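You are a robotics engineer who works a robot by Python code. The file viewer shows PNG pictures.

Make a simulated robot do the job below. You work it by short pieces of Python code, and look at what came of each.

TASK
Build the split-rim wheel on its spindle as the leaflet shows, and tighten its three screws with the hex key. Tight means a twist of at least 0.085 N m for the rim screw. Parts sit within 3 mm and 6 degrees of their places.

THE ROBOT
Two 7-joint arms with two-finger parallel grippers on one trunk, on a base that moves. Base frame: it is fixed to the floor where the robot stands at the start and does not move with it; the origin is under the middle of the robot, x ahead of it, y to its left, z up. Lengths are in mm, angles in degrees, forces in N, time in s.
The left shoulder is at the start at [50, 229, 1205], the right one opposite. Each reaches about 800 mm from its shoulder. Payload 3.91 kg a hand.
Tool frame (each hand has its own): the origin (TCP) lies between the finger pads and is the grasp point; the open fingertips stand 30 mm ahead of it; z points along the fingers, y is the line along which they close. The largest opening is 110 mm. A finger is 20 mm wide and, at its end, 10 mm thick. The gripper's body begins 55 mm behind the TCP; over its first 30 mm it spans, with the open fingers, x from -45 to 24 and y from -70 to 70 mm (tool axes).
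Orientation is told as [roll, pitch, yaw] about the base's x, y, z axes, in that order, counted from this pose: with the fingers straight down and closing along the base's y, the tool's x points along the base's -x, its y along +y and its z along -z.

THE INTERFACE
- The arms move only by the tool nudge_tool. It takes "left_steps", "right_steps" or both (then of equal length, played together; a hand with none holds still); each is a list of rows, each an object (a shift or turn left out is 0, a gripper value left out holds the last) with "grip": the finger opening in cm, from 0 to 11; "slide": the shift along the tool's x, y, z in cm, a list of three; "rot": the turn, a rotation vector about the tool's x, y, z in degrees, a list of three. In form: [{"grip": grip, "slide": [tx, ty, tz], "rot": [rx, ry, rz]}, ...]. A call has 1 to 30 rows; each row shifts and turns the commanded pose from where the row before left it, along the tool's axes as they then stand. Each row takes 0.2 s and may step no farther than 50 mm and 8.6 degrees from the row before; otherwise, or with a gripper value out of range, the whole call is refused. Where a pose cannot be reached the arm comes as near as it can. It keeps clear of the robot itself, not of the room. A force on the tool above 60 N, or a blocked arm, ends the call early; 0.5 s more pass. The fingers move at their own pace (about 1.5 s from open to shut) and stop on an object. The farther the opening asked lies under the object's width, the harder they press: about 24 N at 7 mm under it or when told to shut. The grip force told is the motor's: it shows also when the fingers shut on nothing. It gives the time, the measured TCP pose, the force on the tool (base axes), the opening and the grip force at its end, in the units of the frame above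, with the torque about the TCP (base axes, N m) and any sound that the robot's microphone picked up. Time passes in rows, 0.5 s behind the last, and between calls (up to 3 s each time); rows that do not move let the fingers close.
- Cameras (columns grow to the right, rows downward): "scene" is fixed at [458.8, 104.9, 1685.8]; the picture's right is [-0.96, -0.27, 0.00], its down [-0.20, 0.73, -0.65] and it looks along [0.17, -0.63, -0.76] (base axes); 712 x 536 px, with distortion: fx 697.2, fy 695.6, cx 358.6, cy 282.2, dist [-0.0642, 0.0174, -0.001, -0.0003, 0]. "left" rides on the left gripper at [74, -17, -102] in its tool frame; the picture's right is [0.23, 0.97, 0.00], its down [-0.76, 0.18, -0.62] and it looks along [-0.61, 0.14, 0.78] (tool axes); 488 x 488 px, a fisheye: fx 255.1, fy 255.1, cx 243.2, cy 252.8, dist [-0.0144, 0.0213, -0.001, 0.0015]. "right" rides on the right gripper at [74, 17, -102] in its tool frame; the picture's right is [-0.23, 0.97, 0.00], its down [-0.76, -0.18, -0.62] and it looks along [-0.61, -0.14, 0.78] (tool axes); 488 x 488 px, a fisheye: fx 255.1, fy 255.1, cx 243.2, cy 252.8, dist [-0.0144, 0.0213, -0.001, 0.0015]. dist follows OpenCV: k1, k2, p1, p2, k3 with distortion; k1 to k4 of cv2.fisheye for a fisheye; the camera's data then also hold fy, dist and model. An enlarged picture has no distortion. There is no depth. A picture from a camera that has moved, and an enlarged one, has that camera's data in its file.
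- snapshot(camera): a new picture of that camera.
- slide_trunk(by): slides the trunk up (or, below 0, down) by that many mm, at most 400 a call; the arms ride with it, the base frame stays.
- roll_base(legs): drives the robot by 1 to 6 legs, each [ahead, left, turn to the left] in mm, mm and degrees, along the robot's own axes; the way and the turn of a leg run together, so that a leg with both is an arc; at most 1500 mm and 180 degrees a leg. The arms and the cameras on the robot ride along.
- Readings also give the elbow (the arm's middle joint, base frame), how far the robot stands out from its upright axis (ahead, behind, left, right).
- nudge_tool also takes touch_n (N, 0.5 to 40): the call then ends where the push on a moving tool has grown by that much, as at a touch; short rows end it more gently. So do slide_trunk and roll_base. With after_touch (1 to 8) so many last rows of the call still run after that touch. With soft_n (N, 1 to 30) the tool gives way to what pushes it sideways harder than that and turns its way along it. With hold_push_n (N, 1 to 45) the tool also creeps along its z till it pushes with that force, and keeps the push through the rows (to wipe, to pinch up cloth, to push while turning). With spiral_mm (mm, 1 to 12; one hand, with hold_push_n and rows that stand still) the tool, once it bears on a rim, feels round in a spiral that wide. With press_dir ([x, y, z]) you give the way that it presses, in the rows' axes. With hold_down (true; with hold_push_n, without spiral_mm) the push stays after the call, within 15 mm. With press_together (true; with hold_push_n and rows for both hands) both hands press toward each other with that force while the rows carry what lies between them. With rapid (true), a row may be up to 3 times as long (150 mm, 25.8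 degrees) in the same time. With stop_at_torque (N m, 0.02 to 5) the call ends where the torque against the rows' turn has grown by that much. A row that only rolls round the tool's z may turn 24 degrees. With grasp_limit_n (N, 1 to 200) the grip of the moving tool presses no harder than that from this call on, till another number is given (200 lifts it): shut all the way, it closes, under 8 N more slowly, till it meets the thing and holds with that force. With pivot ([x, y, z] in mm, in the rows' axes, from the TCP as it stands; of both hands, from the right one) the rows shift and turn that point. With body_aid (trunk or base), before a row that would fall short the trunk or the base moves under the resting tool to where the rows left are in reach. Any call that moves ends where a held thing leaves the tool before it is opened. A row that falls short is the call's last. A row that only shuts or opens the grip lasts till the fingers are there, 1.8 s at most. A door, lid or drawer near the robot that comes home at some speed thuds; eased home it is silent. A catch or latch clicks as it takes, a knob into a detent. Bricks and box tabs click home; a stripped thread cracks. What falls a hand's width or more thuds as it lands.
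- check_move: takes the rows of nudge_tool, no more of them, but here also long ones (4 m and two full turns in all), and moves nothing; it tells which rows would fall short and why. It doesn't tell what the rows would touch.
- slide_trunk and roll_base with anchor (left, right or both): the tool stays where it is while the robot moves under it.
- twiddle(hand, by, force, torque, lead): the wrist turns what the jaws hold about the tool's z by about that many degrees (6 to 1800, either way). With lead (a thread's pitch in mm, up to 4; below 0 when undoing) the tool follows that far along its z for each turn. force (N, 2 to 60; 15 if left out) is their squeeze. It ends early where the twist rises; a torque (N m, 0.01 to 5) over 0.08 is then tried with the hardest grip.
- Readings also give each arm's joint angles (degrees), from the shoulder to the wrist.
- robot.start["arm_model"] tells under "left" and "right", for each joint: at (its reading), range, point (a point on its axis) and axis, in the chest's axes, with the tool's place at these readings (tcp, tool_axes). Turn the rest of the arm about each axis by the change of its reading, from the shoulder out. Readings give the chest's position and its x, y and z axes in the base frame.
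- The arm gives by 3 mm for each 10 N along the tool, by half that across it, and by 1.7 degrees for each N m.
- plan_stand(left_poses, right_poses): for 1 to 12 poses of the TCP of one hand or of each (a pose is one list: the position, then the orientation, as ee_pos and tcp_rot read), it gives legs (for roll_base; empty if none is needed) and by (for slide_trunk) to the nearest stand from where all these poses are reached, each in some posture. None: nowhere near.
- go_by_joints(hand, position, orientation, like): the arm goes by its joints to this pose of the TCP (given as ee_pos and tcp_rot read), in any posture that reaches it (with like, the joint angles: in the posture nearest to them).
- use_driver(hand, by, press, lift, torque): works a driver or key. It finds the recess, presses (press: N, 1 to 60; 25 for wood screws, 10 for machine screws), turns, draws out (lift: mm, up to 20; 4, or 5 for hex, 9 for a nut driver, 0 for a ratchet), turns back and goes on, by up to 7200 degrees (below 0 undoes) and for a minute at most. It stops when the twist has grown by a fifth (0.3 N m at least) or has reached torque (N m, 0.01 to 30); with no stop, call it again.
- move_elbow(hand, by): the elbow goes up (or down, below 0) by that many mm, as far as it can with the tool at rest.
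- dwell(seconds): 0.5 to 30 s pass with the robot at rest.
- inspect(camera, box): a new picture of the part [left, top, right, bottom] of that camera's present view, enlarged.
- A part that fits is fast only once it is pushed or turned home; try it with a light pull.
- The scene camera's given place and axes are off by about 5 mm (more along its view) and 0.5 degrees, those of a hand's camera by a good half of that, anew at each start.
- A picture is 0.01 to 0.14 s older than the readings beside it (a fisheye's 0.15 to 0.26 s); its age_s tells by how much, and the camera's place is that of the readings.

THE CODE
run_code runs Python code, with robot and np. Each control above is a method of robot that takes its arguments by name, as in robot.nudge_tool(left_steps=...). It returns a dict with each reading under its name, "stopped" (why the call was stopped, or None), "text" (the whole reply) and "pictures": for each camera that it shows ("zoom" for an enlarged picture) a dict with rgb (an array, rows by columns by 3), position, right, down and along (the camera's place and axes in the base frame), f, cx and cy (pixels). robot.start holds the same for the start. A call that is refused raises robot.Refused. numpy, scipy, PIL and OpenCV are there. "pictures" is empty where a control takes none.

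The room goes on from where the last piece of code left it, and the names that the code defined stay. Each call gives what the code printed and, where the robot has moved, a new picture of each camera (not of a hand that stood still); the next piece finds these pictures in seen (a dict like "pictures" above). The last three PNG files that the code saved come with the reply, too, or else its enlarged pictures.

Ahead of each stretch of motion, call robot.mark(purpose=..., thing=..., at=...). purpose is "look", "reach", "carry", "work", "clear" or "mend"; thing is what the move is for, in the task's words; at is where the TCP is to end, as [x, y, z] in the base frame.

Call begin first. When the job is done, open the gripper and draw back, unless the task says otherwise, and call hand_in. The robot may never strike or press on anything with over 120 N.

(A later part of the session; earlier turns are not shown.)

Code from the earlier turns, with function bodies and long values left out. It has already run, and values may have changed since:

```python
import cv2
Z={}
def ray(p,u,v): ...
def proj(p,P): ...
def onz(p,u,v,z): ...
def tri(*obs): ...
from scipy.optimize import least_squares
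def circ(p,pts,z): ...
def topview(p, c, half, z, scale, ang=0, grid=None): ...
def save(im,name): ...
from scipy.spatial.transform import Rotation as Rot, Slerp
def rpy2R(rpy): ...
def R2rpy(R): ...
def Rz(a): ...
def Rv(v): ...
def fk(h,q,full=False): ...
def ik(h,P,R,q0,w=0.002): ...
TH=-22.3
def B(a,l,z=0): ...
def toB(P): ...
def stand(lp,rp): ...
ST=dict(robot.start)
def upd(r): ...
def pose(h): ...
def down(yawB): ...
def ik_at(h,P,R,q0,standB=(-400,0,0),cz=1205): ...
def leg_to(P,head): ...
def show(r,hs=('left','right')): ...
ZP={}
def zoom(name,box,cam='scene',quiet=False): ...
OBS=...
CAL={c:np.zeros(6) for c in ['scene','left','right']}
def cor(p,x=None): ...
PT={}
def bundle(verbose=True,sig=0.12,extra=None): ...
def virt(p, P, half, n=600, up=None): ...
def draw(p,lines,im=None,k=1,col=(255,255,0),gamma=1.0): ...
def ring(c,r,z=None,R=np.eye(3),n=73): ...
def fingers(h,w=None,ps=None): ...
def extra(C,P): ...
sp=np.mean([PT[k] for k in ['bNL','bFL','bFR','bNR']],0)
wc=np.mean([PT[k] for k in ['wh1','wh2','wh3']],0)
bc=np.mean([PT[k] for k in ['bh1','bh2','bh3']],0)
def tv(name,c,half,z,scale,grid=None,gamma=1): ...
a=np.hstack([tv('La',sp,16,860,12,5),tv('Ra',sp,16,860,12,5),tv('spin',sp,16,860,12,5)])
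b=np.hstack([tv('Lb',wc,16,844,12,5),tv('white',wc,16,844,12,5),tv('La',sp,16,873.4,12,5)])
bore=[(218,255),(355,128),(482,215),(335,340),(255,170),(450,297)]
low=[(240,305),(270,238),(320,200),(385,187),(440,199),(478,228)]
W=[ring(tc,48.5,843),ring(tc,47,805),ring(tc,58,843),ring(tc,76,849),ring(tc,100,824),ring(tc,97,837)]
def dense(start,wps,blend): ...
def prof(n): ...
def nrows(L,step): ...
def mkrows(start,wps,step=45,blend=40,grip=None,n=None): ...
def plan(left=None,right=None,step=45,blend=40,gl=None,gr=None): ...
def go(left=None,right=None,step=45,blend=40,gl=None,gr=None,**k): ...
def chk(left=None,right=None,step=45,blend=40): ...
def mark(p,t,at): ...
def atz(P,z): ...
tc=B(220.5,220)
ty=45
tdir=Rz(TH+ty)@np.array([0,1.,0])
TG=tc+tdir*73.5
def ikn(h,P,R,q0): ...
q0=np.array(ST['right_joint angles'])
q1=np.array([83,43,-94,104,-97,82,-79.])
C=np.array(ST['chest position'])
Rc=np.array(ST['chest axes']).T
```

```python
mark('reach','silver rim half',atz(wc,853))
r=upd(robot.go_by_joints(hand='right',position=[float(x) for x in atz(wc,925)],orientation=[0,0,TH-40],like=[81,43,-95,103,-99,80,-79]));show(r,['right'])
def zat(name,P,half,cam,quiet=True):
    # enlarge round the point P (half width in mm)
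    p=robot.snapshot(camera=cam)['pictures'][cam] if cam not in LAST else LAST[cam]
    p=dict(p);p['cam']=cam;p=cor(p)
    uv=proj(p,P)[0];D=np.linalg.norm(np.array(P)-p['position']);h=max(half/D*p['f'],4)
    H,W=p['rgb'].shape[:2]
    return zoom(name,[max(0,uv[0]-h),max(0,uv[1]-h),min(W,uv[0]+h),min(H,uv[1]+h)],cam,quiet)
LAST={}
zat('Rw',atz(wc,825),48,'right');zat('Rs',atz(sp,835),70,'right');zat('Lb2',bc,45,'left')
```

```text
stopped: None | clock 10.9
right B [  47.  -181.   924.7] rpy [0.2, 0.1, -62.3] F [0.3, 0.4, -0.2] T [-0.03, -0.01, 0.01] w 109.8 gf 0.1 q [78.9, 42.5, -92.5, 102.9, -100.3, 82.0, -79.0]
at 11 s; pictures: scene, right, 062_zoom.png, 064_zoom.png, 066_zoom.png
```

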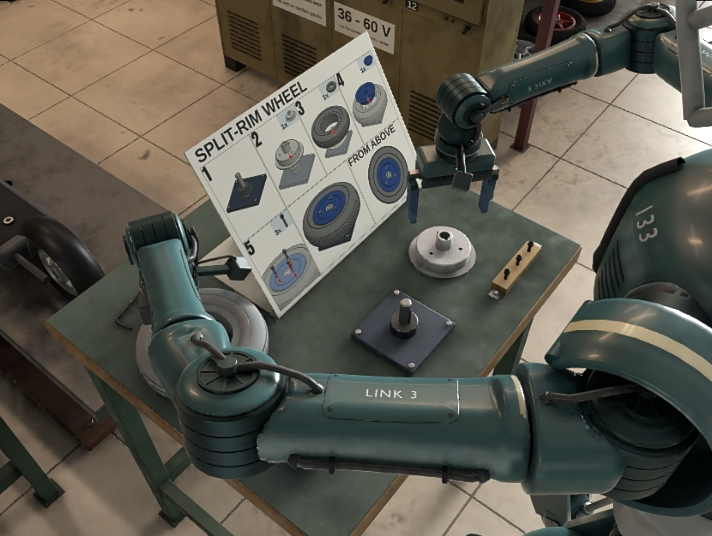

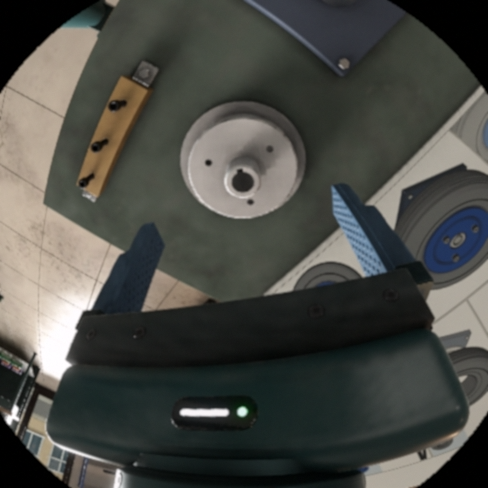

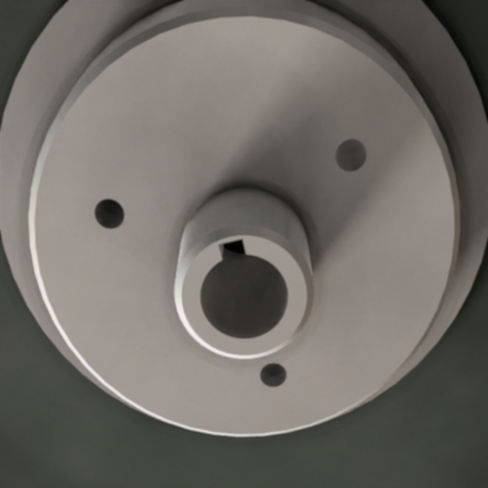

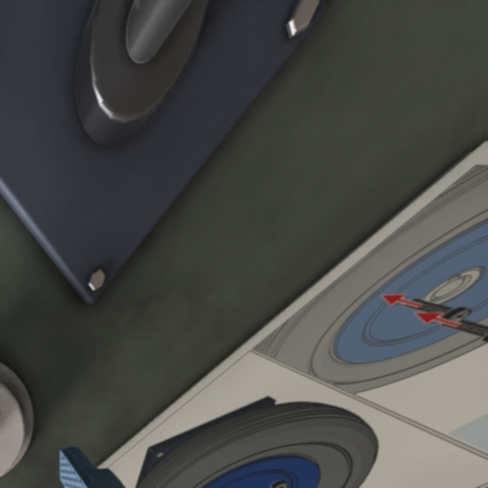

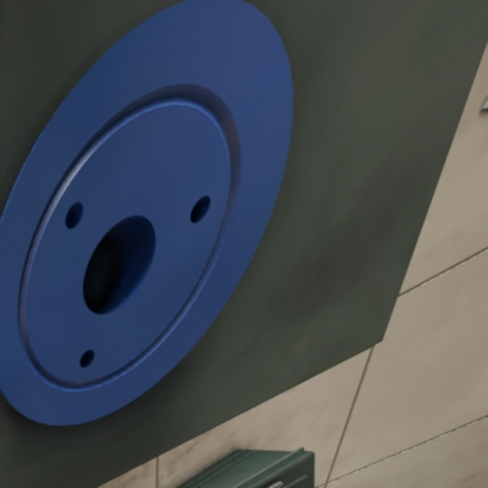

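```python
zat('Rbolt',PT['bFR'],12,'right');zat('Rscr',PT['s2'],60,'right')
for n,p in [('wh1','Rw'),('wh2','Rw'),('wh3','Rw'),('whub','Rw'),('bh1','Lb2'),('bh2','Lb2'),('bh3','Lb2'),('bFR','Rbolt'),('s1','Rscr'),('s2','Rscr'),('s3','Rscr'),('hb','Rscr')]: print(n,proj(cor(p),PT[n]))
```

```text
wh1 [[110.1  221.67]]
wh2 [[350.92 163.16]]
wh3 [[273.17 381.46]]
whub [[242.42 305.08]]
bh1 [[199.55 204.63]]
bh2 [[ 73.29 210.58]]
bh3 [[ 86.74 353.79]]
bFR [[233.61 261.29]]
s1 [[347.55 203.47]]
s2 [[317.5  306.73]]
s3 [[294.85 388.85]]
hb [[410.86 116.41]]
at 11 s; pictures: 069_zoom.png, 071_zoom.png
```

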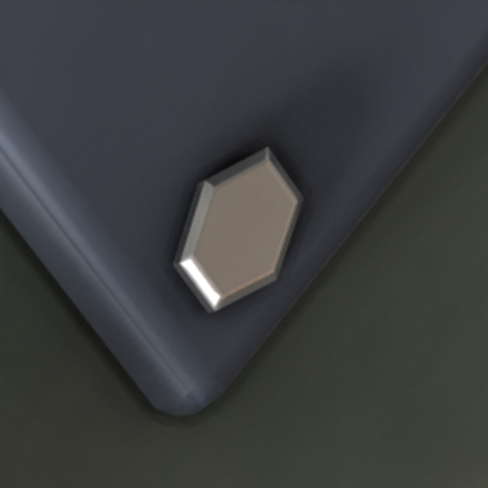

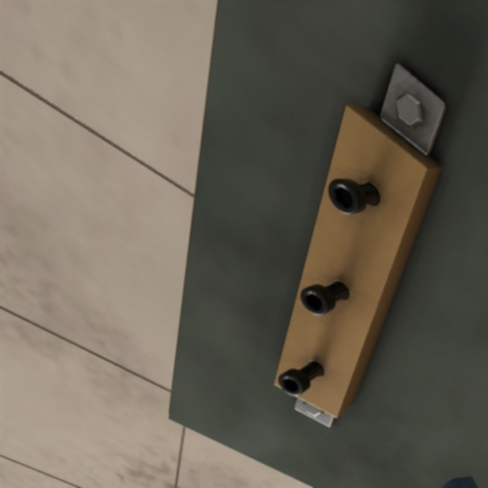

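```python
for n,o in [('wh1',('Rw',109,213.5)),('wh2',('Rw',351,155)),('wh3',('Rw',273.5,375)),('whub',('Rw',244.5,297)),('bh1',('Lb2',200.5,209)),('bh2',('Lb2',74,215.5)),('bh3',('Lb2',87,358.5)),('bFR',('Rbolt',243,231)),('s1',('Rscr',343,196.5)),('s2',('Rscr',313.5,300.5)),('s3',('Rscr',290.5,383)),('hb',('Rscr',407.5,109.5))]: OBS[n].append(o)
def gkey(p): return (Z[p]['cam'],)+tuple(np.round(ZP[p][0],0)) if Z[p]['cam']!='scene' else None
GO={}
def cor2(p,x,g):
    q=cor(p,x)
    if g is None: return q
    P=ZP[p][0];R=Rv(g[3:]);q['position']=P+g[:3]+R@(q['position']-P)
    for k in('right','down','along'): q[k]=R@q[k]
    return q
def bundle2(sp_=0.7,sr=0.12,sig=0.06,verbose=True):
    names=list(OBS);cams=['scene','left','right']
    used=sorted({o[0] for n in names for o in OBS[n]});gs=sorted({gkey(p) for p in used}-{None});ng=len(gs);o0=18+6*ng
    x0=np.r_[np.concatenate([CAL[c] for c in cams]),np.zeros(6*ng),np.concatenate([tri(*[(cor(p),u,v) for p,u,v in OBS[n]])[0] for n in names])]
    def f(x,det=False):
        C={p:cor2(p,x[6*cams.index(Z[p]['cam']):][:6],None if gkey(p) is None else x[18+6*gs.index(gkey(p)):][:6]) for p in used};res=[];d={}
        for i,n in enumerate(names):
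            P=x[o0+3*i:o0+3+3*i];d[n]=[]
            for p,u,v in OBS[n]:
                o,dr=ray(C[p],u,v);e=np.cross(P-o,dr);dist=np.linalg.norm(P-o)
                res+=list(e/(sig+dist*0.0003));d[n].append(round(float(np.linalg.norm(e)),2))
        for j,c in enumerate(cams):
            s=(5,0.5) if c=='scene' else (2.5,0.3)
            res+=list(x[6*j:6*j+3]/s[0])+list(x[6*j+3:6*j+6]/s[1])
        for j in range(ng): res+=list(x[18+6*j:21+6*j]/sp_)+list(x[21+6*j:24+6*j]/sr)
        res+=list(extra({c:x[6*j:6*j+6] for j,c in enumerate(cams)},None))
        return d if det else np.array(res)
    s=least_squares(f,x0,loss='soft_l1',max_nfev=25)
    for j,c in enumerate(cams): CAL[c]=s.x[6*j:6*j+6]
    d=f(s.x,True);sd=np.sqrt(np.diag(np.linalg.inv(s.jac.T@s.jac)))
    for i,n in enumerate(names):
        PT[n]=s.x[o0+3*i:o0+3+3*i]
        if verbose: print(n,toB(PT[n]),d[n])
    for j,c in enumerate(cams): print(c,CAL[c],'sd',sd[6*j:6*j+6])
    for j,g in enumerate(gs): GO[g]=s.x[18+6*j:24+6*j];print(g[0],toB(g[1:]).round(),Rz(-TH)@GO[g][:3],GO[g][3:])
bundle2()
```

```text
spin [  1.74  -0.34 874.  ] [0.46, 0.35, 0.26, 0.07]
bNL [-48.81  50.95 810.6 ] [0.28, 0.2, 0.12, 0.15, 0.12]
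bFL [ 53.04  50.85 810.9 ] [0.09, 0.15, 0.18, 0.18, 0.15]
bFR [ 52.83 -51.48 810.64] [0.06, 0.33, 0.14, 0.23, 0.03]
bNR [-49.19 -50.97 810.31] [0.4, 0.06, 0.04]
bh1 [-25.72 231.56 822.22] [0.13, 0.17, 0.1, 0.07, 0.08]
bh2 [ 19.39 205.38 822.  ] [0.1, 0.07, 0.12, 0.03, 0.01]
bh3 [ 19.41 257.43 822.15] [0.07, 0.28, 0.25, 0.08, 0.12]
s1 [ -73.39 -185.11  833.51] [0.1, 0.75, 0.23, 0.07]
s2 [ -73.51 -225.01  833.39] [0.03, 0.08, 0.12, 0.07]
s3 [ -73.61 -265.03  832.86] [0.23, 0.23, 0.43, 0.23]
wh1 [  18.5  -189.17  821.48] [0.07, 0.13, 0.05, 0.08, 0.02]
wh2 [  51.9  -149.25  821.73] [0.15, 0.14, 0.05]
wh3 [  69.96 -198.31  820.97] [0.04, 0.1, 0.06]
whub [  46.77 -179.    844.54] [0.15, 0.26, 0.11]
hb [ -73.54 -156.    804.03] [0.61, 0.1, 0.19, 0.15]
scene [-0.6   2.44 -3.77  0.09 -0.08 -0.15] sd [3.09 3.47 1.98 0.19 0.17 0.12]
left [-1.94  0.56  0.54 -0.   -0.04 -0.17] sd [0.36 0.45 0.35 0.16 0.11 0.09]
right [ 0.04 -2.15 -0.22 -0.39 -0.17  0.04] sd [0.4  0.39 0.37 0.13 0.12 0.09]
left [-291.  424. 1093.] [0.02 0.03 0.18] [ 0.03 -0.07  0.01]
left [  57.  -46. 1093.] [0.56 0.74 0.05] [ 0.05  0.06 -0.03]
left [169. 273. 930.] [-0.43 -0.72 -0.54] [-0.03 -0.01  0.01]
right [-350.  112. 1144.] [-0.67 -0.38  0.27] [-0.01 -0.06  0.02]
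right [-117. -312. 1144.] [-0.35  0.77 -0.33] [ 0.04  0.01 -0.11]
right [  47. -181.  925.] [ 0.91 -0.48  0.23] [-0.01  0.01 -0.  ]
at 11 s; pictures: none, as the robot has not moved
```

```python
H=np.array([onz(cor('Rw'),*uv,821.2) for uv in [(109,213.5),(351,155),(273.5,375)]]);w2=H.mean(0);print(toB(w2))
an=[np.degrees(np.arctan2(*(toB(h)-toB(w2))[1::-1])) for h in H];print(an,np.linalg.norm(H-w2,axis=1),toB(onz(cor('Rw'),244.5,297,844.2)))
mark('reach','silver rim half',atz(w2,854))
r=go(right=[(atz(w2,900),down(-40)),(atz(w2,854),down(-40))],gr=50,step=14)
zat('Rw2',atz(w2,825),48,'right')
H=np.array([onz(cor('Rw2'),*proj(cor('Rw2'),h)[0],821.2) for h in H]);print(proj(cor('Rw2'),H))
```

```text
[  45.87 -178.38  821.2 ]
[np.float64(-159.97858447865588), np.float64(80.06696953609966), np.float64(-39.82611504996713)] [30.08 30.   30.06] [  45.96 -178.46  844.2 ]
stopped: None | clock 12.8
right B [  45.73 -178.71  853.3 ] rpy [0.2, 0.2, -62.4] F [-0.6, 0.1, -0.5] T [-0.01, 0.02, 0.0] w 49.9 gf 0.0 q [73.8, 39.9, -97.8, 98.1, -105.3, 74.0, -79.1]
right joints allow a turn about the tool's z of: [260.0, -90.0]
[[109.16 214.33]
 [351.38 161.23]
 [272.38 351.93]]
at 13 s; pictures: scene, right, 074_zoom.png
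```

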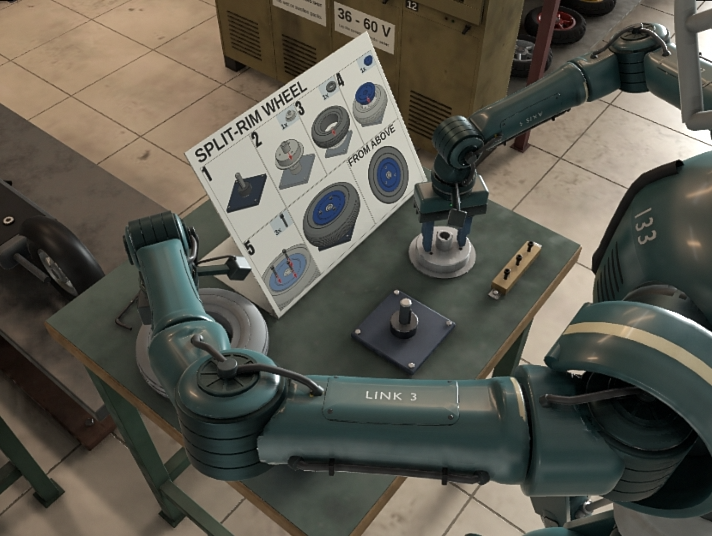

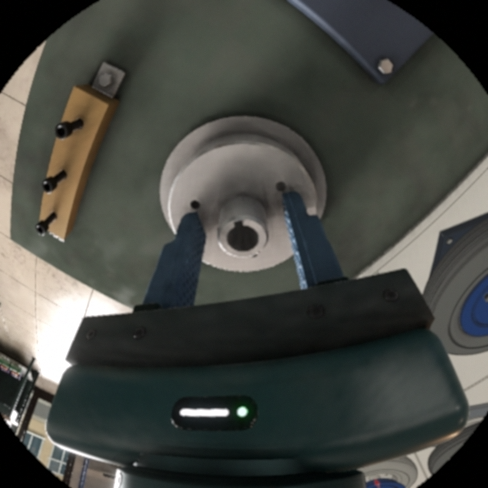

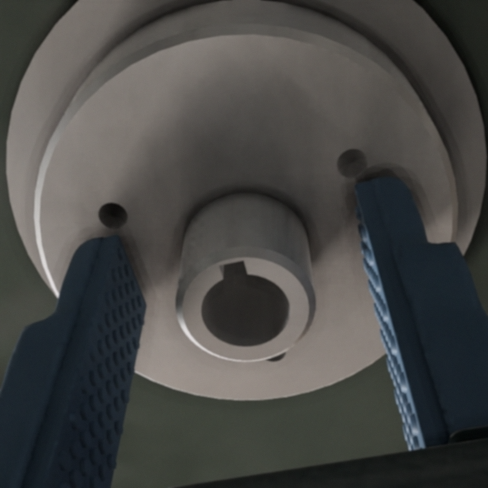

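```python
def grip(h,w,n=1,**k):
    r=upd(robot.nudge_tool(**{h+'_steps':[{'grip':w/10}]*n},**k));show(r,[h]);return r
r=grip('right',0)
if 22<ST['right_grip_width']<31:
    mark('carry','silver rim half',atz(sp,883))
    r=go(right=[(atz(w2,960),down(-32)),(atz(sp,960),down(0)),(atz(sp,940),down(0))],step=32,blend=45)
    P,R=pose('right');zat('Rw3',P+R@[0,0,28],48,'right');zoom('Sw3',[355,240,455,345])
```

```text
stopped: None | clock 13.6
right B [  45.83 -178.67  853.3 ] rpy [0.2, 0.2, -62.4] F [0.4, 0.3, 0.6] T [-0.07, 0.14, -0.01] w 27.6 gf 23.7 q [73.8, 39.9, -97.8, 98.1, -105.3, 74.0, -79.1]
right joints allow a turn about the tool's z of: [260.0, -90.0]
stopped: None | clock 16.4
right B [  2.36   1.62 939.8 ] rpy [-0.6, -0.1, -22.3] F [-0.7, 0.0, -3.5] T [0.01, 0.06, -0.02] w 27.2 gf 23.9 q [81.9, 14.0, -94.3, 97.7, -98.8, 85.5, -95.8]
right joints allow a turn about the tool's z of: [280.0, -70.0]
Sw3 5.11 times {'f': 3561.8, 'cx': 118.4, 'cy': 216.3}
at 16 s; pictures: scene, right, 079_zoom.png, 080_zoom.png
```

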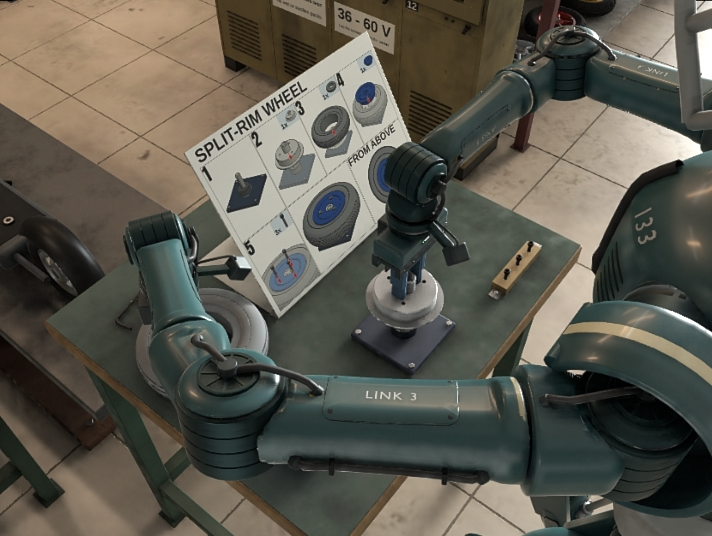

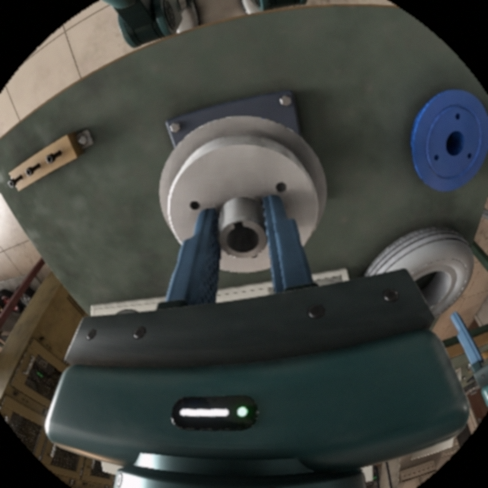

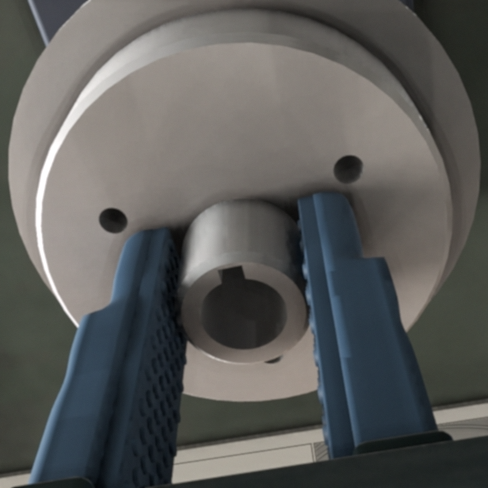

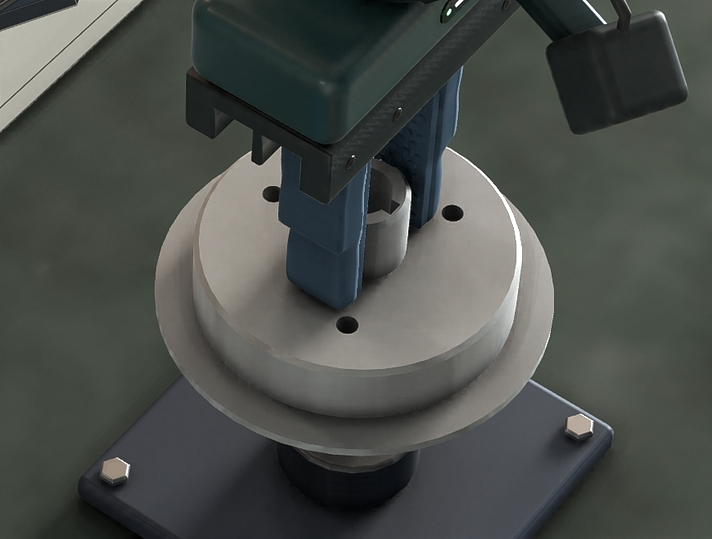

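```python
zat('Rb1',PT['bNL'],10,'right');zat('Rb2',PT['bNR'],10,'right')
a=np.hstack([tv('Rb1',PT['bNL'],8,810.4,25,1),tv('Rb2',PT['bNR'],8,810.4,25,1)])
save(a,'b.png')
P,R=pose('right')
def onplane(p,u,v,P0,n):
    o,d=ray(p,u,v);return o+d*((P0-o)@n)/(d@n)
def intool(h,name,uv,zt):
    P,R=ZP[name];return R.T@(onplane(cor(name),*uv,P+R@[0,0,zt],R[:,2])-P)
for zt in [31.5,32,32.5]:
    h1=intool('right','Rw3',(112.5,220.5),zt);h2=intool('right','Rw3',(348,169),zt);print(zt,h1,h2,np.linalg.norm(h1-h2),np.degrees(np.arctan2(*(h2-h1)[:2])))
c=P+R@[0,0,0]
W=[ring(P+R@[0,0,32],45,R=R),ring(P+R@[0,0,9],8.75,R=R),ring(P+R@[0,0,9],12.6,R=R),ring(P+R@[0,0,51],58,R=R)]
save(np.hstack([draw('Rw3',W,k=2),draw('Sw3',W,k=2)[:976,200:1200]]),'w.png')
```

```text
31.5 [ 13.76 -25.64  31.5 ] [13.7  25.36 31.5 ] 51.00240043205338 -0.06579985870836032
32 [ 13.52 -25.81  32.  ] [13.46 25.39 32.  ] 51.19713086176635 -0.0657998587084341
32.5 [ 13.29 -25.98  32.5 ] [13.23 25.42 32.5 ] 51.39186129147953 -0.06579985870841595
at 16 s; pictures: b.png, w.png
```

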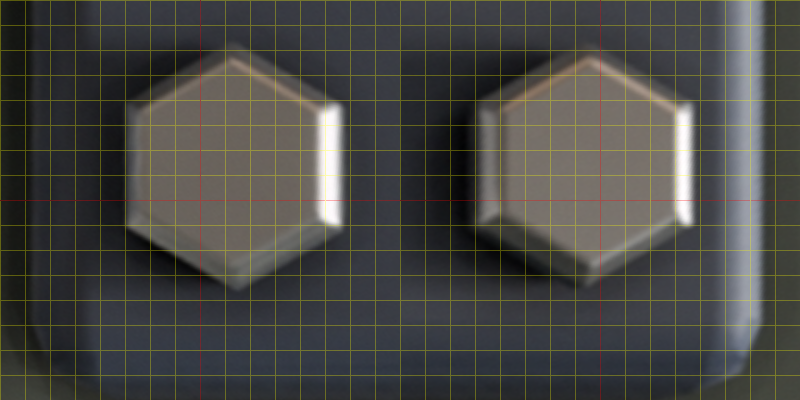

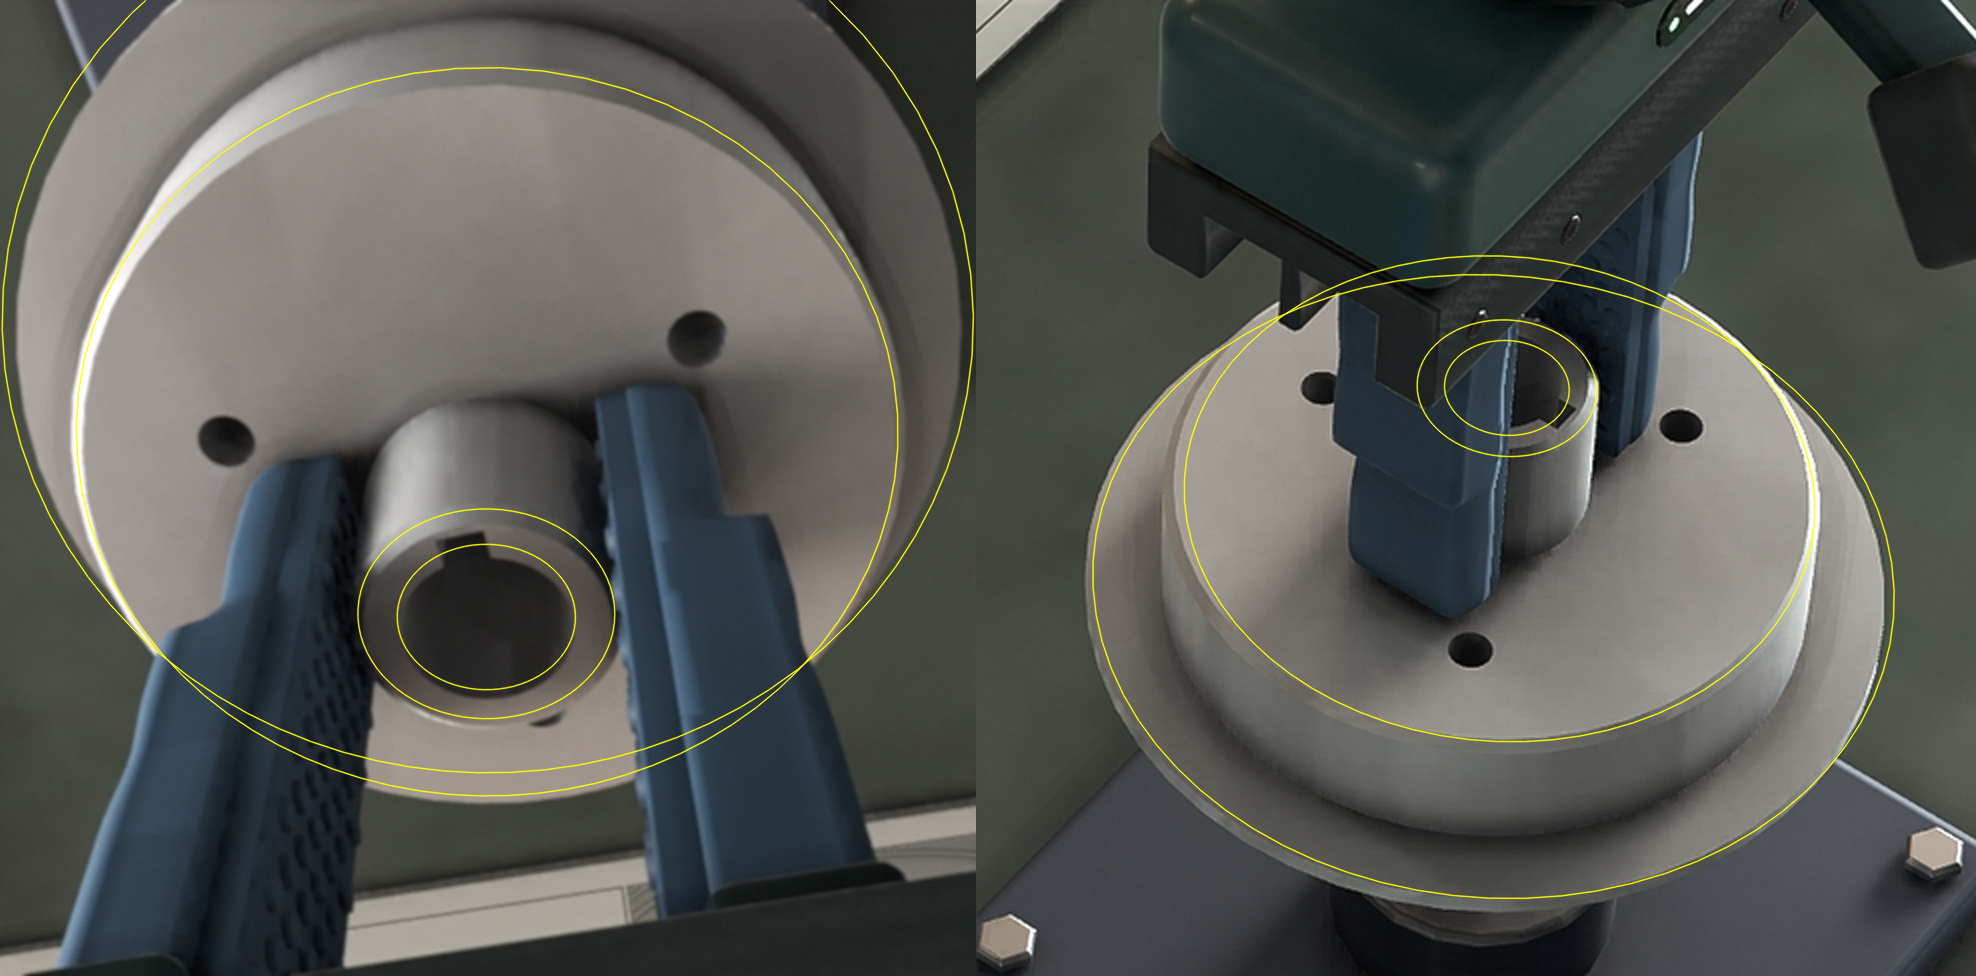

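```python
def crop(name,u,v,h=25,k=8,gamma=0.7):
    im=Z[name]['rgb'];M=np.array([[k,0,-(u-h)*k],[0,k,-(v-h)*k]],float)
    o=cv2.warpAffine(np.ascontiguousarray(im),M,(2*h*k,2*h*k),flags=cv2.INTER_CUBIC)
    o=(255*(o/255.)**gamma).astype(np.uint8);ov=o.copy()
    for t in range(-h//5*5,h+1,5):
        q=(h+t)*k;col=(255,0,0) if t==0 else (255,255,0)
        cv2.line(ov,(q,0),(q,2*h*k),col,1);cv2.line(ov,(0,q),(2*h*k,q),col,1)
    return cv2.addWeighted(o,0.8,ov,0.2,0)
P,R=pose('right');w=ST['right_grip_width']
zat('Rf3',P+R@[10,-w/2,30],8,'right');zat('Rf4',P+R@[10,w/2,30],8,'right')
save(np.vstack([np.hstack([crop('Rw2',118,236),crop('Rw2',354,183),crop('Rw2',113,216),crop('Rw2',351,163)]),np.hstack([crop('Rf1',267,133),crop('Rf1',359,311),crop('Rf2',145,169),crop('Rf2',146,390)])]),'c.png')
save(np.hstack([draw('Rf3',fingers('right'),gamma=.7),draw('Rf4',fingers('right'),gamma=.7)]),'f.png')
```

```text
at 16 s; pictures: c.png, f.png
```

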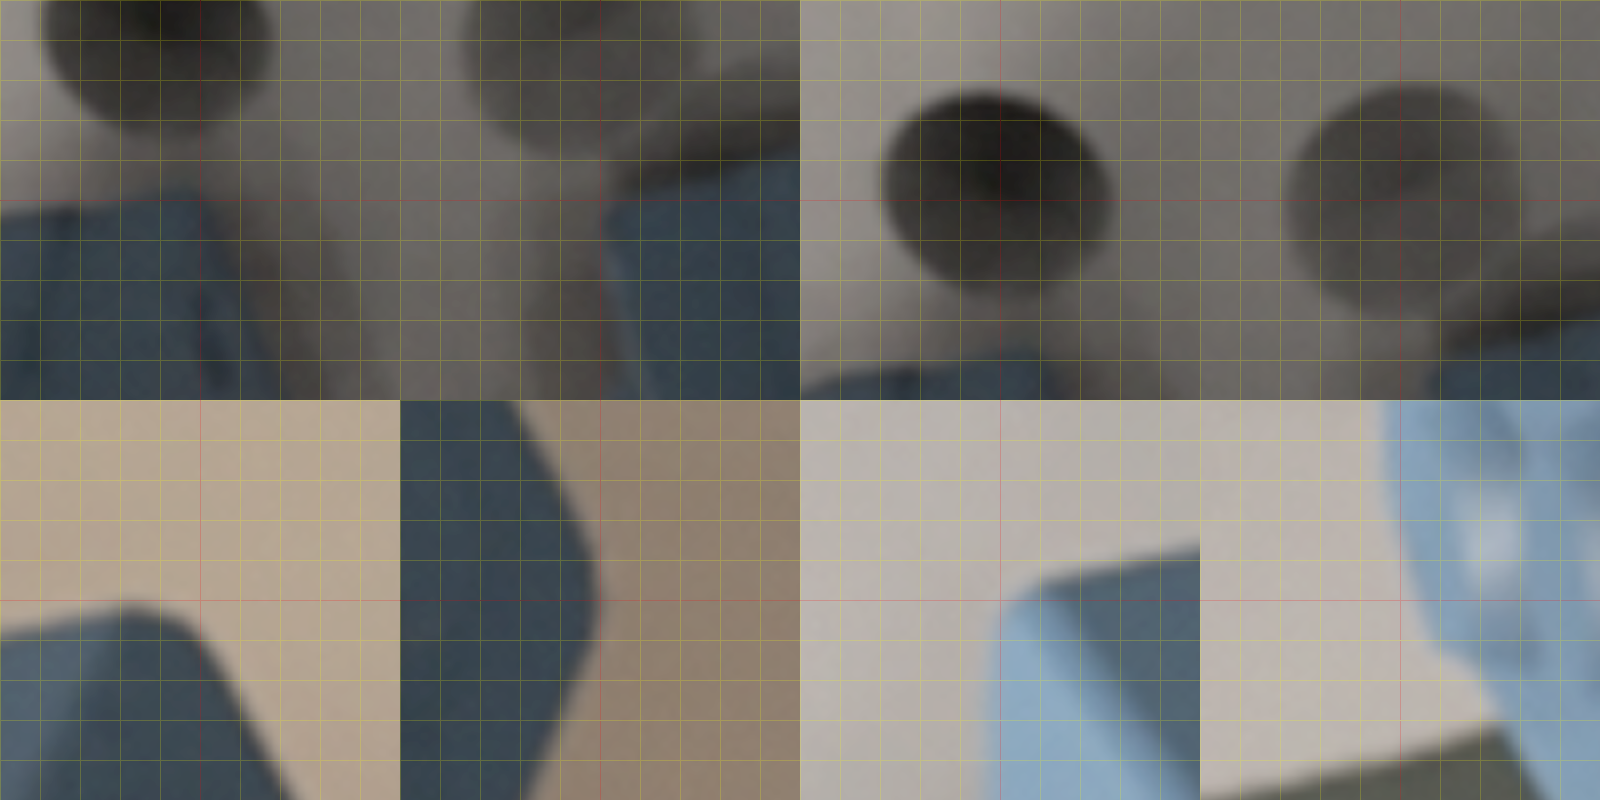

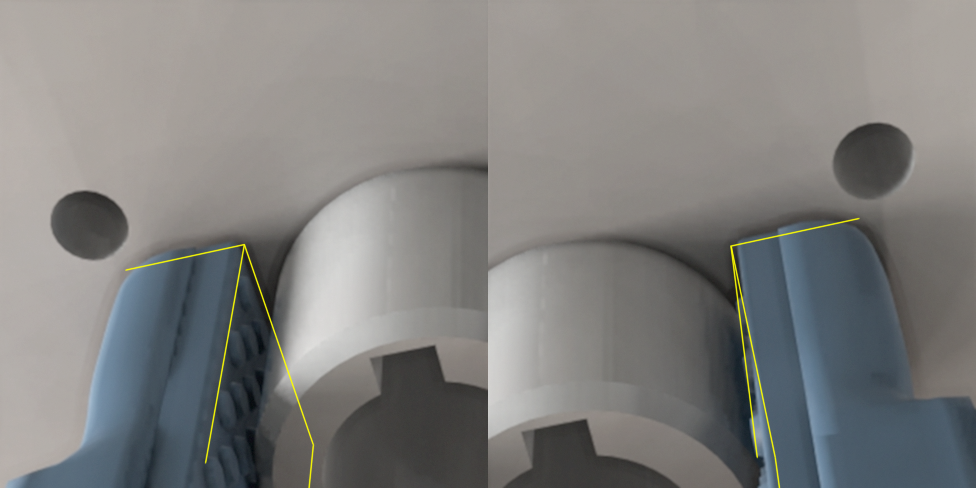

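```python
def tvpix(name,c,z,da,dl): return tuple(proj(cor(name),atz(c,z)+Rz(TH)@np.array([da,dl,0]))[0])
OBS['bNL'].append(('Rb1',*tvpix('Rb1',PT['bNL'],810.4,1.6,-1.15)))
OBS['bNR'].append(('Rb2',*tvpix('Rb2',PT['bNR'],810.4,1.6,0.5)))
OBS['bNL'].append(('Sw3',580-0.0,425.5)) if False else None
OBS['wh1'].append(('Rw2',112.5,215.5));OBS['wh2'].append(('Rw2',351.5,163.2))
OBS['ih1']=[('Rw3',112.7,220.3),('Sw3',452.5,213)]
OBS['ih2']=[('Rw3',348,169),('Sw3',347,325)]
FO=[('Rf1',(10,-54.9,30),(263,132.5)),('Rf1',(-10,-54.9,30),(361,311)),('Rf2',(10,54.9,30),(144,167.5)),('Rf2',(-10,54.9,30),(145,385)),
    ('Rw2',(10,-24.95,30),(117.5,234)),('Rw2',(10,24.95,30),(354,183)),('Rf3',(10,-13.6,30),(239,245)),('Rf4',(10,13.6,30),(247,246)),
    ('Lf1',(10,-55,30),(350,137)),('Lf1',(-10,-55,30),(350,360)),('Lf2',(10,55,30),(208,108)),('Lf2',(-10,55,30),(106,298))]
CAL={c:np.r_[CAL[c][:6],0] for c in CAL}
def cor(p,x=None):
    if isinstance(p,str): p=Z[p]
    if x is None: x=CAL[p['cam']]
    M=np.array([p['right'],p['down'],p['along']]).T
    u,_,vt=np.linalg.svd(M);M=u@vt
    q=dict(p);q['position']=p['position']+M@x[:3];M=M@Rv(x[3:6]);q['right'],q['down'],q['along']=M.T
    q['f']=p['f']*(1+x[6]/100)
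    if 'fy' in p: q['fy']=p['fy']*(1+x[6]/100)
    return q
DIST=[('wh1','wh2',51.96),('wh2','wh3',51.96),('wh1','wh3',51.96),('bh1','bh2',51.96),('bh2','bh3',51.96),('bh1','bh3',51.96),('ih1','ih2',51.96)]
def bundle3(sp_=0.7,sr=0.12,sig=0.06,sf=0.3,verbose=True):
    names=list(OBS);cams=['scene','left','right']
    used=sorted({o[0] for n in names for o in OBS[n]});gs=sorted({gkey(p) for p in used}-{None});ng=len(gs);g0=24;o0=g0+6*ng
    x0=np.r_[np.concatenate([CAL[c] for c in cams]),0,0.3,0,np.zeros(6*ng),np.concatenate([tri(*[(cor(p),u,v) for p,u,v in OBS[n]])[0] for n in names])]
    def f(x,det=False):
        C={p:cor2(p,x[7*cams.index(Z[p]['cam']):][:7],None if gkey(p) is None else x[g0+6*gs.index(gkey(p)):][:6]) for p in used};res=[];d={};X={}
        for i,n in enumerate(names):
            P=X[n]=x[o0+3*i:o0+3+3*i];d[n]=[]
            for p,u,v in OBS[n]:
                o,dr=ray(C[p],u,v);e=np.cross(P-o,dr);dist=np.linalg.norm(P-o)
                res+=list(e/(sig+dist*0.0003));d[n].append(round(float(np.linalg.norm(e)),2))
        for j,c in enumerate(cams):
            s=(5,0.5) if c=='scene' else (2.5,0.3)
            res+=list(x[7*j:7*j+3]/s[0])+list(x[7*j+3:7*j+6]/s[1])+[x[7*j+6]/sf]
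        for j in range(ng): res+=list(x[g0+6*j:g0+3+6*j]/sp_)+list(x[g0+3+6*j:g0+6+6*j]/sr)
        res+=[x[21]/0.5,(x[22]-0.3)/0.5,x[23]/0.7];d['F']=[]
        for p,t,uv in FO:
            o,dr=ray(cor(p,x[7*cams.index(Z[p]['cam']):][:7]),*uv);t=np.array(t,float)+[np.sign(t[0])*x[21],np.sign(t[1])*x[22],x[23]]
            e=np.cross(ZP[p][0]+ZP[p][1]@t-o,dr);res+=list(e/0.15);d['F'].append(round(float(np.linalg.norm(e)),2))
        for a,b,L in DIST: res.append((np.linalg.norm(X[a]-X[b])-L)/0.1)
        return d if det else np.array(res)
    s=least_squares(f,x0,loss='soft_l1',max_nfev=25)
    for j,c in enumerate(cams): CAL[c]=s.x[7*j:7*j+7]
    d=f(s.x,True);sd=np.sqrt(np.diag(np.linalg.inv(s.jac.T@s.jac)))
    for i,n in enumerate(names):
        PT[n]=s.x[o0+3*i:o0+3+3*i]
        if verbose: print(n,toB(PT[n]),d[n])
    for j,c in enumerate(cams): print(c,CAL[c],'sd',sd[7*j:7*j+7])
    print('finger',s.x[21:24],d['F'],'cost',s.cost)
    for j,g in enumerate(gs): GO[g]=s.x[g0+6*j:g0+6+6*j];print(g[0],toB(g[1:]).round(),Rz(-TH)@GO[g][:3],GO[g][3:])
bundle3()
```

```text
spin [  1.61  -0.4  874.91] [0.45, 0.35, 0.26, 0.06]
bNL [-48.83  50.81 811.46] [0.31, 0.12, 0.1, 0.23, 0.14, 0.08]
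bFL [ 52.96  50.78 811.84] [0.08, 0.17, 0.19, 0.21, 0.17]
bFR [ 52.76 -51.52 811.5 ] [0.07, 0.35, 0.12, 0.24, 0.02]
bNR [-49.18 -50.87 810.92] [0.52, 0.11, 0.06, 0.08]
bh1 [-25.72 231.38 823.2 ] [0.14, 0.25, 0.08, 0.06, 0.07]
bh2 [ 19.28 205.29 823.  ] [0.13, 0.1, 0.1, 0.03, 0.05]
bh3 [ 19.33 257.26 823.21] [0.05, 0.24, 0.21, 0.07, 0.1]
s1 [ -73.47 -185.08  834.35] [0.13, 0.73, 0.23, 0.07]
s2 [ -73.61 -224.97  834.22] [0.06, 0.09, 0.11, 0.07]
s3 [ -73.73 -264.98  833.68] [0.17, 0.25, 0.45, 0.22]
wh1 [  18.46 -189.18  822.22] [0.1, 0.18, 0.05, 0.1, 0.06, 0.03]
wh2 [  51.88 -149.39  822.18] [0.29, 0.17, 0.01, 0.03]
wh3 [  69.68 -198.21  822.2 ] [0.05, 0.17, 0.09]
whub [  46.66 -179.04  845.34] [0.16, 0.26, 0.11]
hb [ -73.61 -155.98  804.88] [0.65, 0.08, 0.2, 0.14]
ih1 [-11.77 -24.57 909.33] [0.02, 0.1]
ih2 [-11.61  27.39 908.67] [0.01, 0.06]
scene [ 0.42  1.78 -3.06  0.09 -0.12 -0.11 -0.11] sd [2.77 3.08 3.27 0.16 0.15 0.11 0.29]
left [-1.99  0.56 -0.66 -0.07 -0.02 -0.19 -0.09] sd [0.35 0.58 0.76 0.15 0.11 0.07 0.25]
right [ 0.16 -1.74 -1.39 -0.37 -0.18  0.05  0.  ] sd [0.32 0.53 0.78 0.12 0.11 0.07 0.19]
finger [-0.07  0.56  0.1 ] [0.21, 0.15, 0.09, 0.03, 0.88, 1.3, 0.13, 0.23, 0.07, 0.04, 0.1, 0.19] cost 54.943404338083894
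left [-291.  424. 1093.] [0.12 0.04 0.12] [ 0.06 -0.06  0.03]
left [  57.  -46. 1093.] [ 0.83  0.85 -0.34] [ 0.04  0.03 -0.07]
left [169. 273. 930.] [-0.41 -0.35 -0.72] [-0.03 -0.03 -0.01]
right [-350.  112. 1144.] [-0.15 -0.52 -0.01] [ 0.01 -0.08  0.02]
right [-117. -312. 1144.] [-0.15  0.72 -0.66] [ 0.   -0.03 -0.11]
right [  47. -181.  925.] [ 1.   -0.97 -0.11] [-0.02 -0.   -0.01]
right [  46. -179.  853.] [ 0.16 -0.35  1.21] [-0.    0.01  0.  ]
right [  2.   2. 940.] [-1.16  0.41  2.28] [ 0.03  0.12 -0.01]
at 16 s; pictures: none, as the robot has not moved
```

```python
print(Z['Rb1']['age_s'],Z['Rw3']['age_s'],Z['Rw2']['age_s'])
r=upd(robot.dwell(seconds=0.5));show(r,['right'])
zat('Rb1b',PT['bNL'],10,'right');zat('Rb2b',PT['bNR'],10,'right')
P,R=pose('right');zat('Rw3b',P+R@[0,0,28],48,'right')
save(np.vstack([np.hstack([tv(a,PT['bNL'],8,811,25,1),tv(b,PT['bNR'],8,811,25,1)]) for a,b in[('Rb1','Rb2'),('Rb1b','Rb2b')]]),'b.png')
print(Z['Rb1']['position'],Z['Rb1b']['position'],Z['Rb1']['along'],Z['Rb1b']['along'])
```

```text
0.197 0.197 0.173
stopped: None | clock 16.9
right B [  2.27   1.58 940.1 ] rpy [-0.6, -0.1, -22.4] F [0.2, -0.7, -3.8] T [0.01, -0.01, 0.0] w 27.2 gf 24.0 q [81.9, 14.0, -94.2, 97.7, -98.7, 85.5, -95.7]
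[ 506.9 -494.8 1040.1] [ 506.8 -494.8 1040.4] [ 0.5  -0.37 -0.78] [ 0.5  -0.37 -0.78]
at 17 s; pictures: scene, b.png
```

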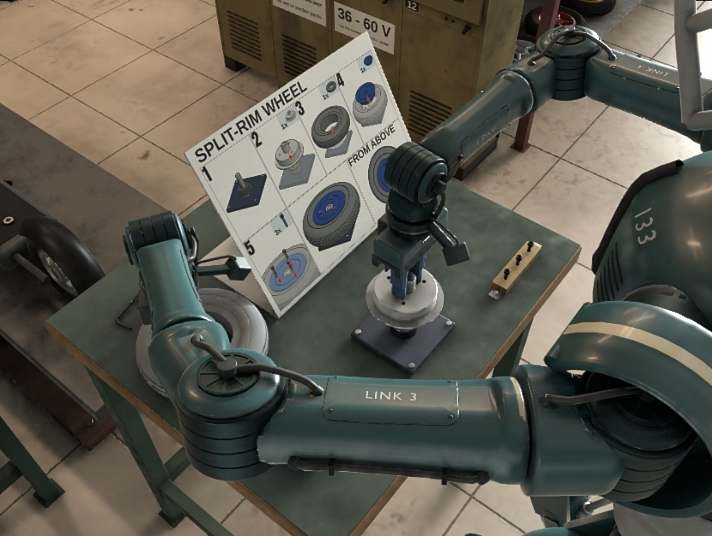

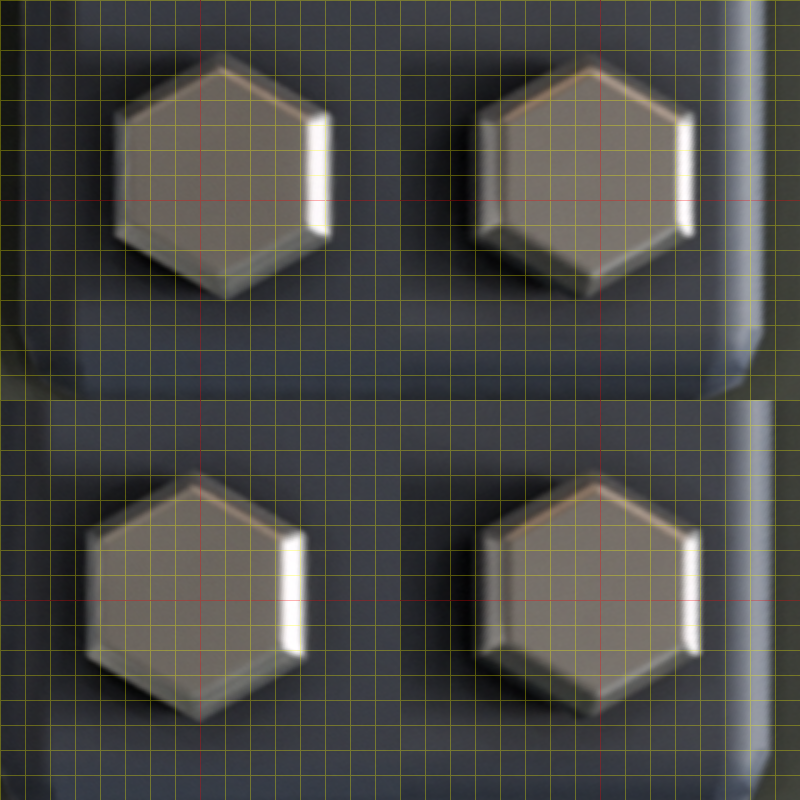

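```python
o=[x for x in OBS['bNL'] if x[0]!='Rb1']+[('Rb1b',*tvpix('Rb1b',PT['bNL'],811,0.4,0.35))]
o2=[x for x in OBS['bNR'] if x[0]!='Rb2']+[('Rb2b',*tvpix('Rb2b',PT['bNR'],811,0.4,0.3))]
OBS['bNL']=o;OBS['bNR']=o2
OBS.pop('ih1');OBS.pop('ih2');DIST=DIST[:6]
FO=[f for f in FO if f[0]!='Rw2']
STALE={gkey(p) for p in ['La','Ra','Rw','Rw2']}
def bundle4(sig=0.06,verbose=True):
    names=list(OBS);cams=['scene','left','right']
    used=sorted({o[0] for n in names for o in OBS[n]});gs=sorted({gkey(p) for p in used}-{None});ng=len(gs);g0=24;o0=g0+6*ng
    x0=np.r_[np.concatenate([CAL[c] for c in cams]),0,0.3,0,np.concatenate([GO.get(g,np.zeros(6)) for g in gs]),np.concatenate([PT[n] if n in PT else tri(*[(cor(p),u,v) for p,u,v in OBS[n]])[0] for n in names])]
    def f(x,det=False):
        C={p:cor2(p,x[7*cams.index(Z[p]['cam']):][:7],None if gkey(p) is None else x[g0+6*gs.index(gkey(p)):][:6]) for p in used};res=[];d={};X={}
        for i,n in enumerate(names):
            P=X[n]=x[o0+3*i:o0+3+3*i];d[n]=[]
            for p,u,v in OBS[n]:
                o,dr=ray(C[p],u,v);e=np.cross(P-o,dr);dist=np.linalg.norm(P-o)
                res+=list(e/(sig+dist*0.0003));d[n].append(round(float(np.linalg.norm(e)),2))
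        for j,c in enumerate(cams):
            s=(5,0.5) if c=='scene' else (2.5,0.3)
            res+=list(x[7*j:7*j+3]/s[0])+list(x[7*j+3:7*j+6]/s[1])+[x[7*j+6]/0.1]
        for j,g in enumerate(gs):
            a,b=(1.5,0.2) if g in STALE else (0.25,0.06)
            res+=list(x[g0+6*j:g0+3+6*j]/a)+list(x[g0+3+6*j:g0+6+6*j]/b)
        res+=[x[21]/0.5,(x[22]-0.3)/0.5,x[23]/0.7];d['F']=[]
        for p,t,uv in FO:
            o,dr=ray(cor(p,x[7*cams.index(Z[p]['cam']):][:7]),*uv);t=np.array(t,float)+[np.sign(t[0])*x[21],np.sign(t[1])*x[22],x[23]]
            e=np.cross(ZP[p][0]+ZP[p][1]@t-o,dr);res+=list(e/0.15);d['F'].append(round(float(np.linalg.norm(e)),2))
        for a,b,L in DIST: res.append((np.linalg.norm(X[a]-X[b])-L)/0.1)
        return d if det else np.array(res)
    s=least_squares(f,x0,loss='soft_l1',max_nfev=20)
    for j,c in enumerate(cams): CAL[c]=s.x[7*j:7*j+7]
    d=f(s.x,True);sd=np.sqrt(np.diag(np.linalg.inv(s.jac.T@s.jac)))
    for i,n in enumerate(names):
        PT[n]=s.x[o0+3*i:o0+3+3*i]
        if verbose: print(n,toB(PT[n]),d[n])
    for j,c in enumerate(cams): print(c,CAL[c],'sd',sd[7*j:7*j+7])
    print('finger',s.x[21:24],d['F'],'cost',s.cost)
    for j,g in enumerate(gs): GO[g]=s.x[g0+6*j:g0+6+6*j];print(g[0],toB(g[1:]).round(),g in STALE,Rz(-TH)@GO[g][:3],GO[g][3:])
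bundle4()
for zt in [32,32.5,33]:
    h1=intool('right','Rw3',(112.7,220.3),zt);h2=intool('right','Rw3',(348,169),zt);print(zt,h1,h2,np.linalg.norm(h1-h2))
print(intool('right','Rw3',(243,313),9.5))
sp=np.mean([PT[k] for k in ['bNL','bFL','bFR','bNR']],0);print('plate centre',toB(sp))
```

```text
spin [  2.02   0.01 874.96] [0.5, 0.34, 0.22, 0.03]
bNL [-48.4   51.19 811.5 ] [0.27, 0.1, 0.12, 0.25, 0.09, 0.07]
bFL [ 53.4   51.18 811.96] [0.05, 0.17, 0.15, 0.18, 0.18]
bFR [ 53.17 -51.11 811.65] [0.09, 0.33, 0.11, 0.28, 0.02]
bNR [-48.75 -50.5  811.09] [0.48, 0.07, 0.05, 0.06]
bh1 [-25.29 231.72 823.27] [0.18, 0.29, 0.07, 0.03, 0.09]
bh2 [ 19.73 205.66 823.04] [0.13, 0.08, 0.09, 0.02, 0.06]
bh3 [ 19.75 257.63 823.28] [0.04, 0.24, 0.24, 0.08, 0.15]
s1 [ -73.07 -184.59  834.49] [0.12, 0.68, 0.26, 0.07]
s2 [ -73.23 -224.48  834.37] [0.02, 0.11, 0.08, 0.06]
s3 [ -73.35 -264.46  833.87] [0.19, 0.28, 0.41, 0.2]
wh1 [  18.84 -188.71  822.44] [0.11, 0.18, 0.04, 0.13, 0.05, 0.01]
wh2 [  52.25 -148.91  822.45] [0.24, 0.17, 0.02, 0.01]
wh3 [  70.05 -197.73  822.42] [0.06, 0.16, 0.08]
whub [  47.06 -178.59  845.46] [0.16, 0.25, 0.11]
hb [ -73.18 -155.52  805.01] [0.64, 0.07, 0.18, 0.13]
scene [-0.74  2.09 -3.75  0.1  -0.09 -0.12 -0.01] sd [3.   3.36 2.06 0.18 0.16 0.11 0.1 ]
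left [-2.06  0.22 -0.61 -0.2   0.   -0.23 -0.02] sd [0.25 0.53 0.67 0.13 0.08 0.06 0.1 ]
right [ 0.12 -2.06 -1.33 -0.47 -0.16  0.06  0.02] sd [0.25 0.49 0.69 0.09 0.08 0.07 0.09]
finger [-0.11  0.47  0.06] [0.13, 0.18, 0.03, 0.08, 0.01, 0.12, 0.07, 0.03, 0.17, 0.19] cost 31.320336920931684
left [-291.  424. 1093.] False [0.02 0.04 0.03] [ 0.02 -0.02  0.01]
left [  57.  -46. 1093.] True [ 1.37  1.3  -0.09] [ 0.07  0.2  -0.11]
left [169. 273. 930.] False [-0.04 -0.07 -0.1 ] [-0.01 -0.01 -0.  ]
right [-350.  112. 1144.] False [ 0.03 -0.08 -0.02] [-0.01 -0.02  0.02]
right [-117. -312. 1144.] True [-0.28  1.34 -0.92] [ 0.   -0.04 -0.13]
right [  47. -181.  925.] True [ 1.4  -0.46  0.15] [ 0.02  0.05 -0.03]
right [  46. -179.  853.] True [0.5  0.17 1.68] [ 0.    0.   -0.01]
right [  2.   2. 940.] False [-0.08  0.05  0.08] [ 0.01  0.01 -0.01]
32 [ 13.5  -25.87  32.  ] [13.39 25.65 32.  ] 51.52134705915387
32.5 [ 13.26 -26.04  32.5 ] [13.16 25.67 32.5 ] 51.71593756935869
33 [ 13.03 -26.21  33.  ] [12.92 25.7  33.  ] 51.91052807956346
[-1.47 -0.19  9.5 ]
plate centre [  2.35   0.19 811.55]
at 17 s; pictures: none, as the robot has not moved
```

```python
def still(kw,n=2):
    for k in kw: kw[k]=kw[k]+[{}]*n
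    return kw
def go(left=None,right=None,step=45,blend=40,gl=None,gr=None,rest=2,**k):
    r=upd(robot.nudge_tool(**still(plan(left,right,step,blend,gl,gr),rest),**k));show(r,[h for h,w in(('left',left),('right',right)) if w]);return r
WT=sp+Rz(TH)@np.array([-1.7,0.25,0])
r=go(right=[(atz(WT,932),down(0))],step=4)
P,R=pose('right');print('bore bottom',toB(P+R@[-1.8,-0.25,55.5]),'spindle',toB(sp))
```

```text
stopped: None | clock 18.2
right B [ -0.28  -0.11 930.3 ] rpy [-0.3, 0.3, -21.9] F [-1.1, 0.9, -3.5] T [-0.01, 0.01, 0.01] w 27.2 gf 23.2 q [81.0, 14.3, -94.8, 97.8, -99.4, 84.5, -96.3]
right joints allow a turn about the tool's z of: [280.0, -70.0]
bore bottom [  1.24  -0.64 874.79] spindle [  2.35   0.19 811.55]
at 18 s; pictures: scene, right
```

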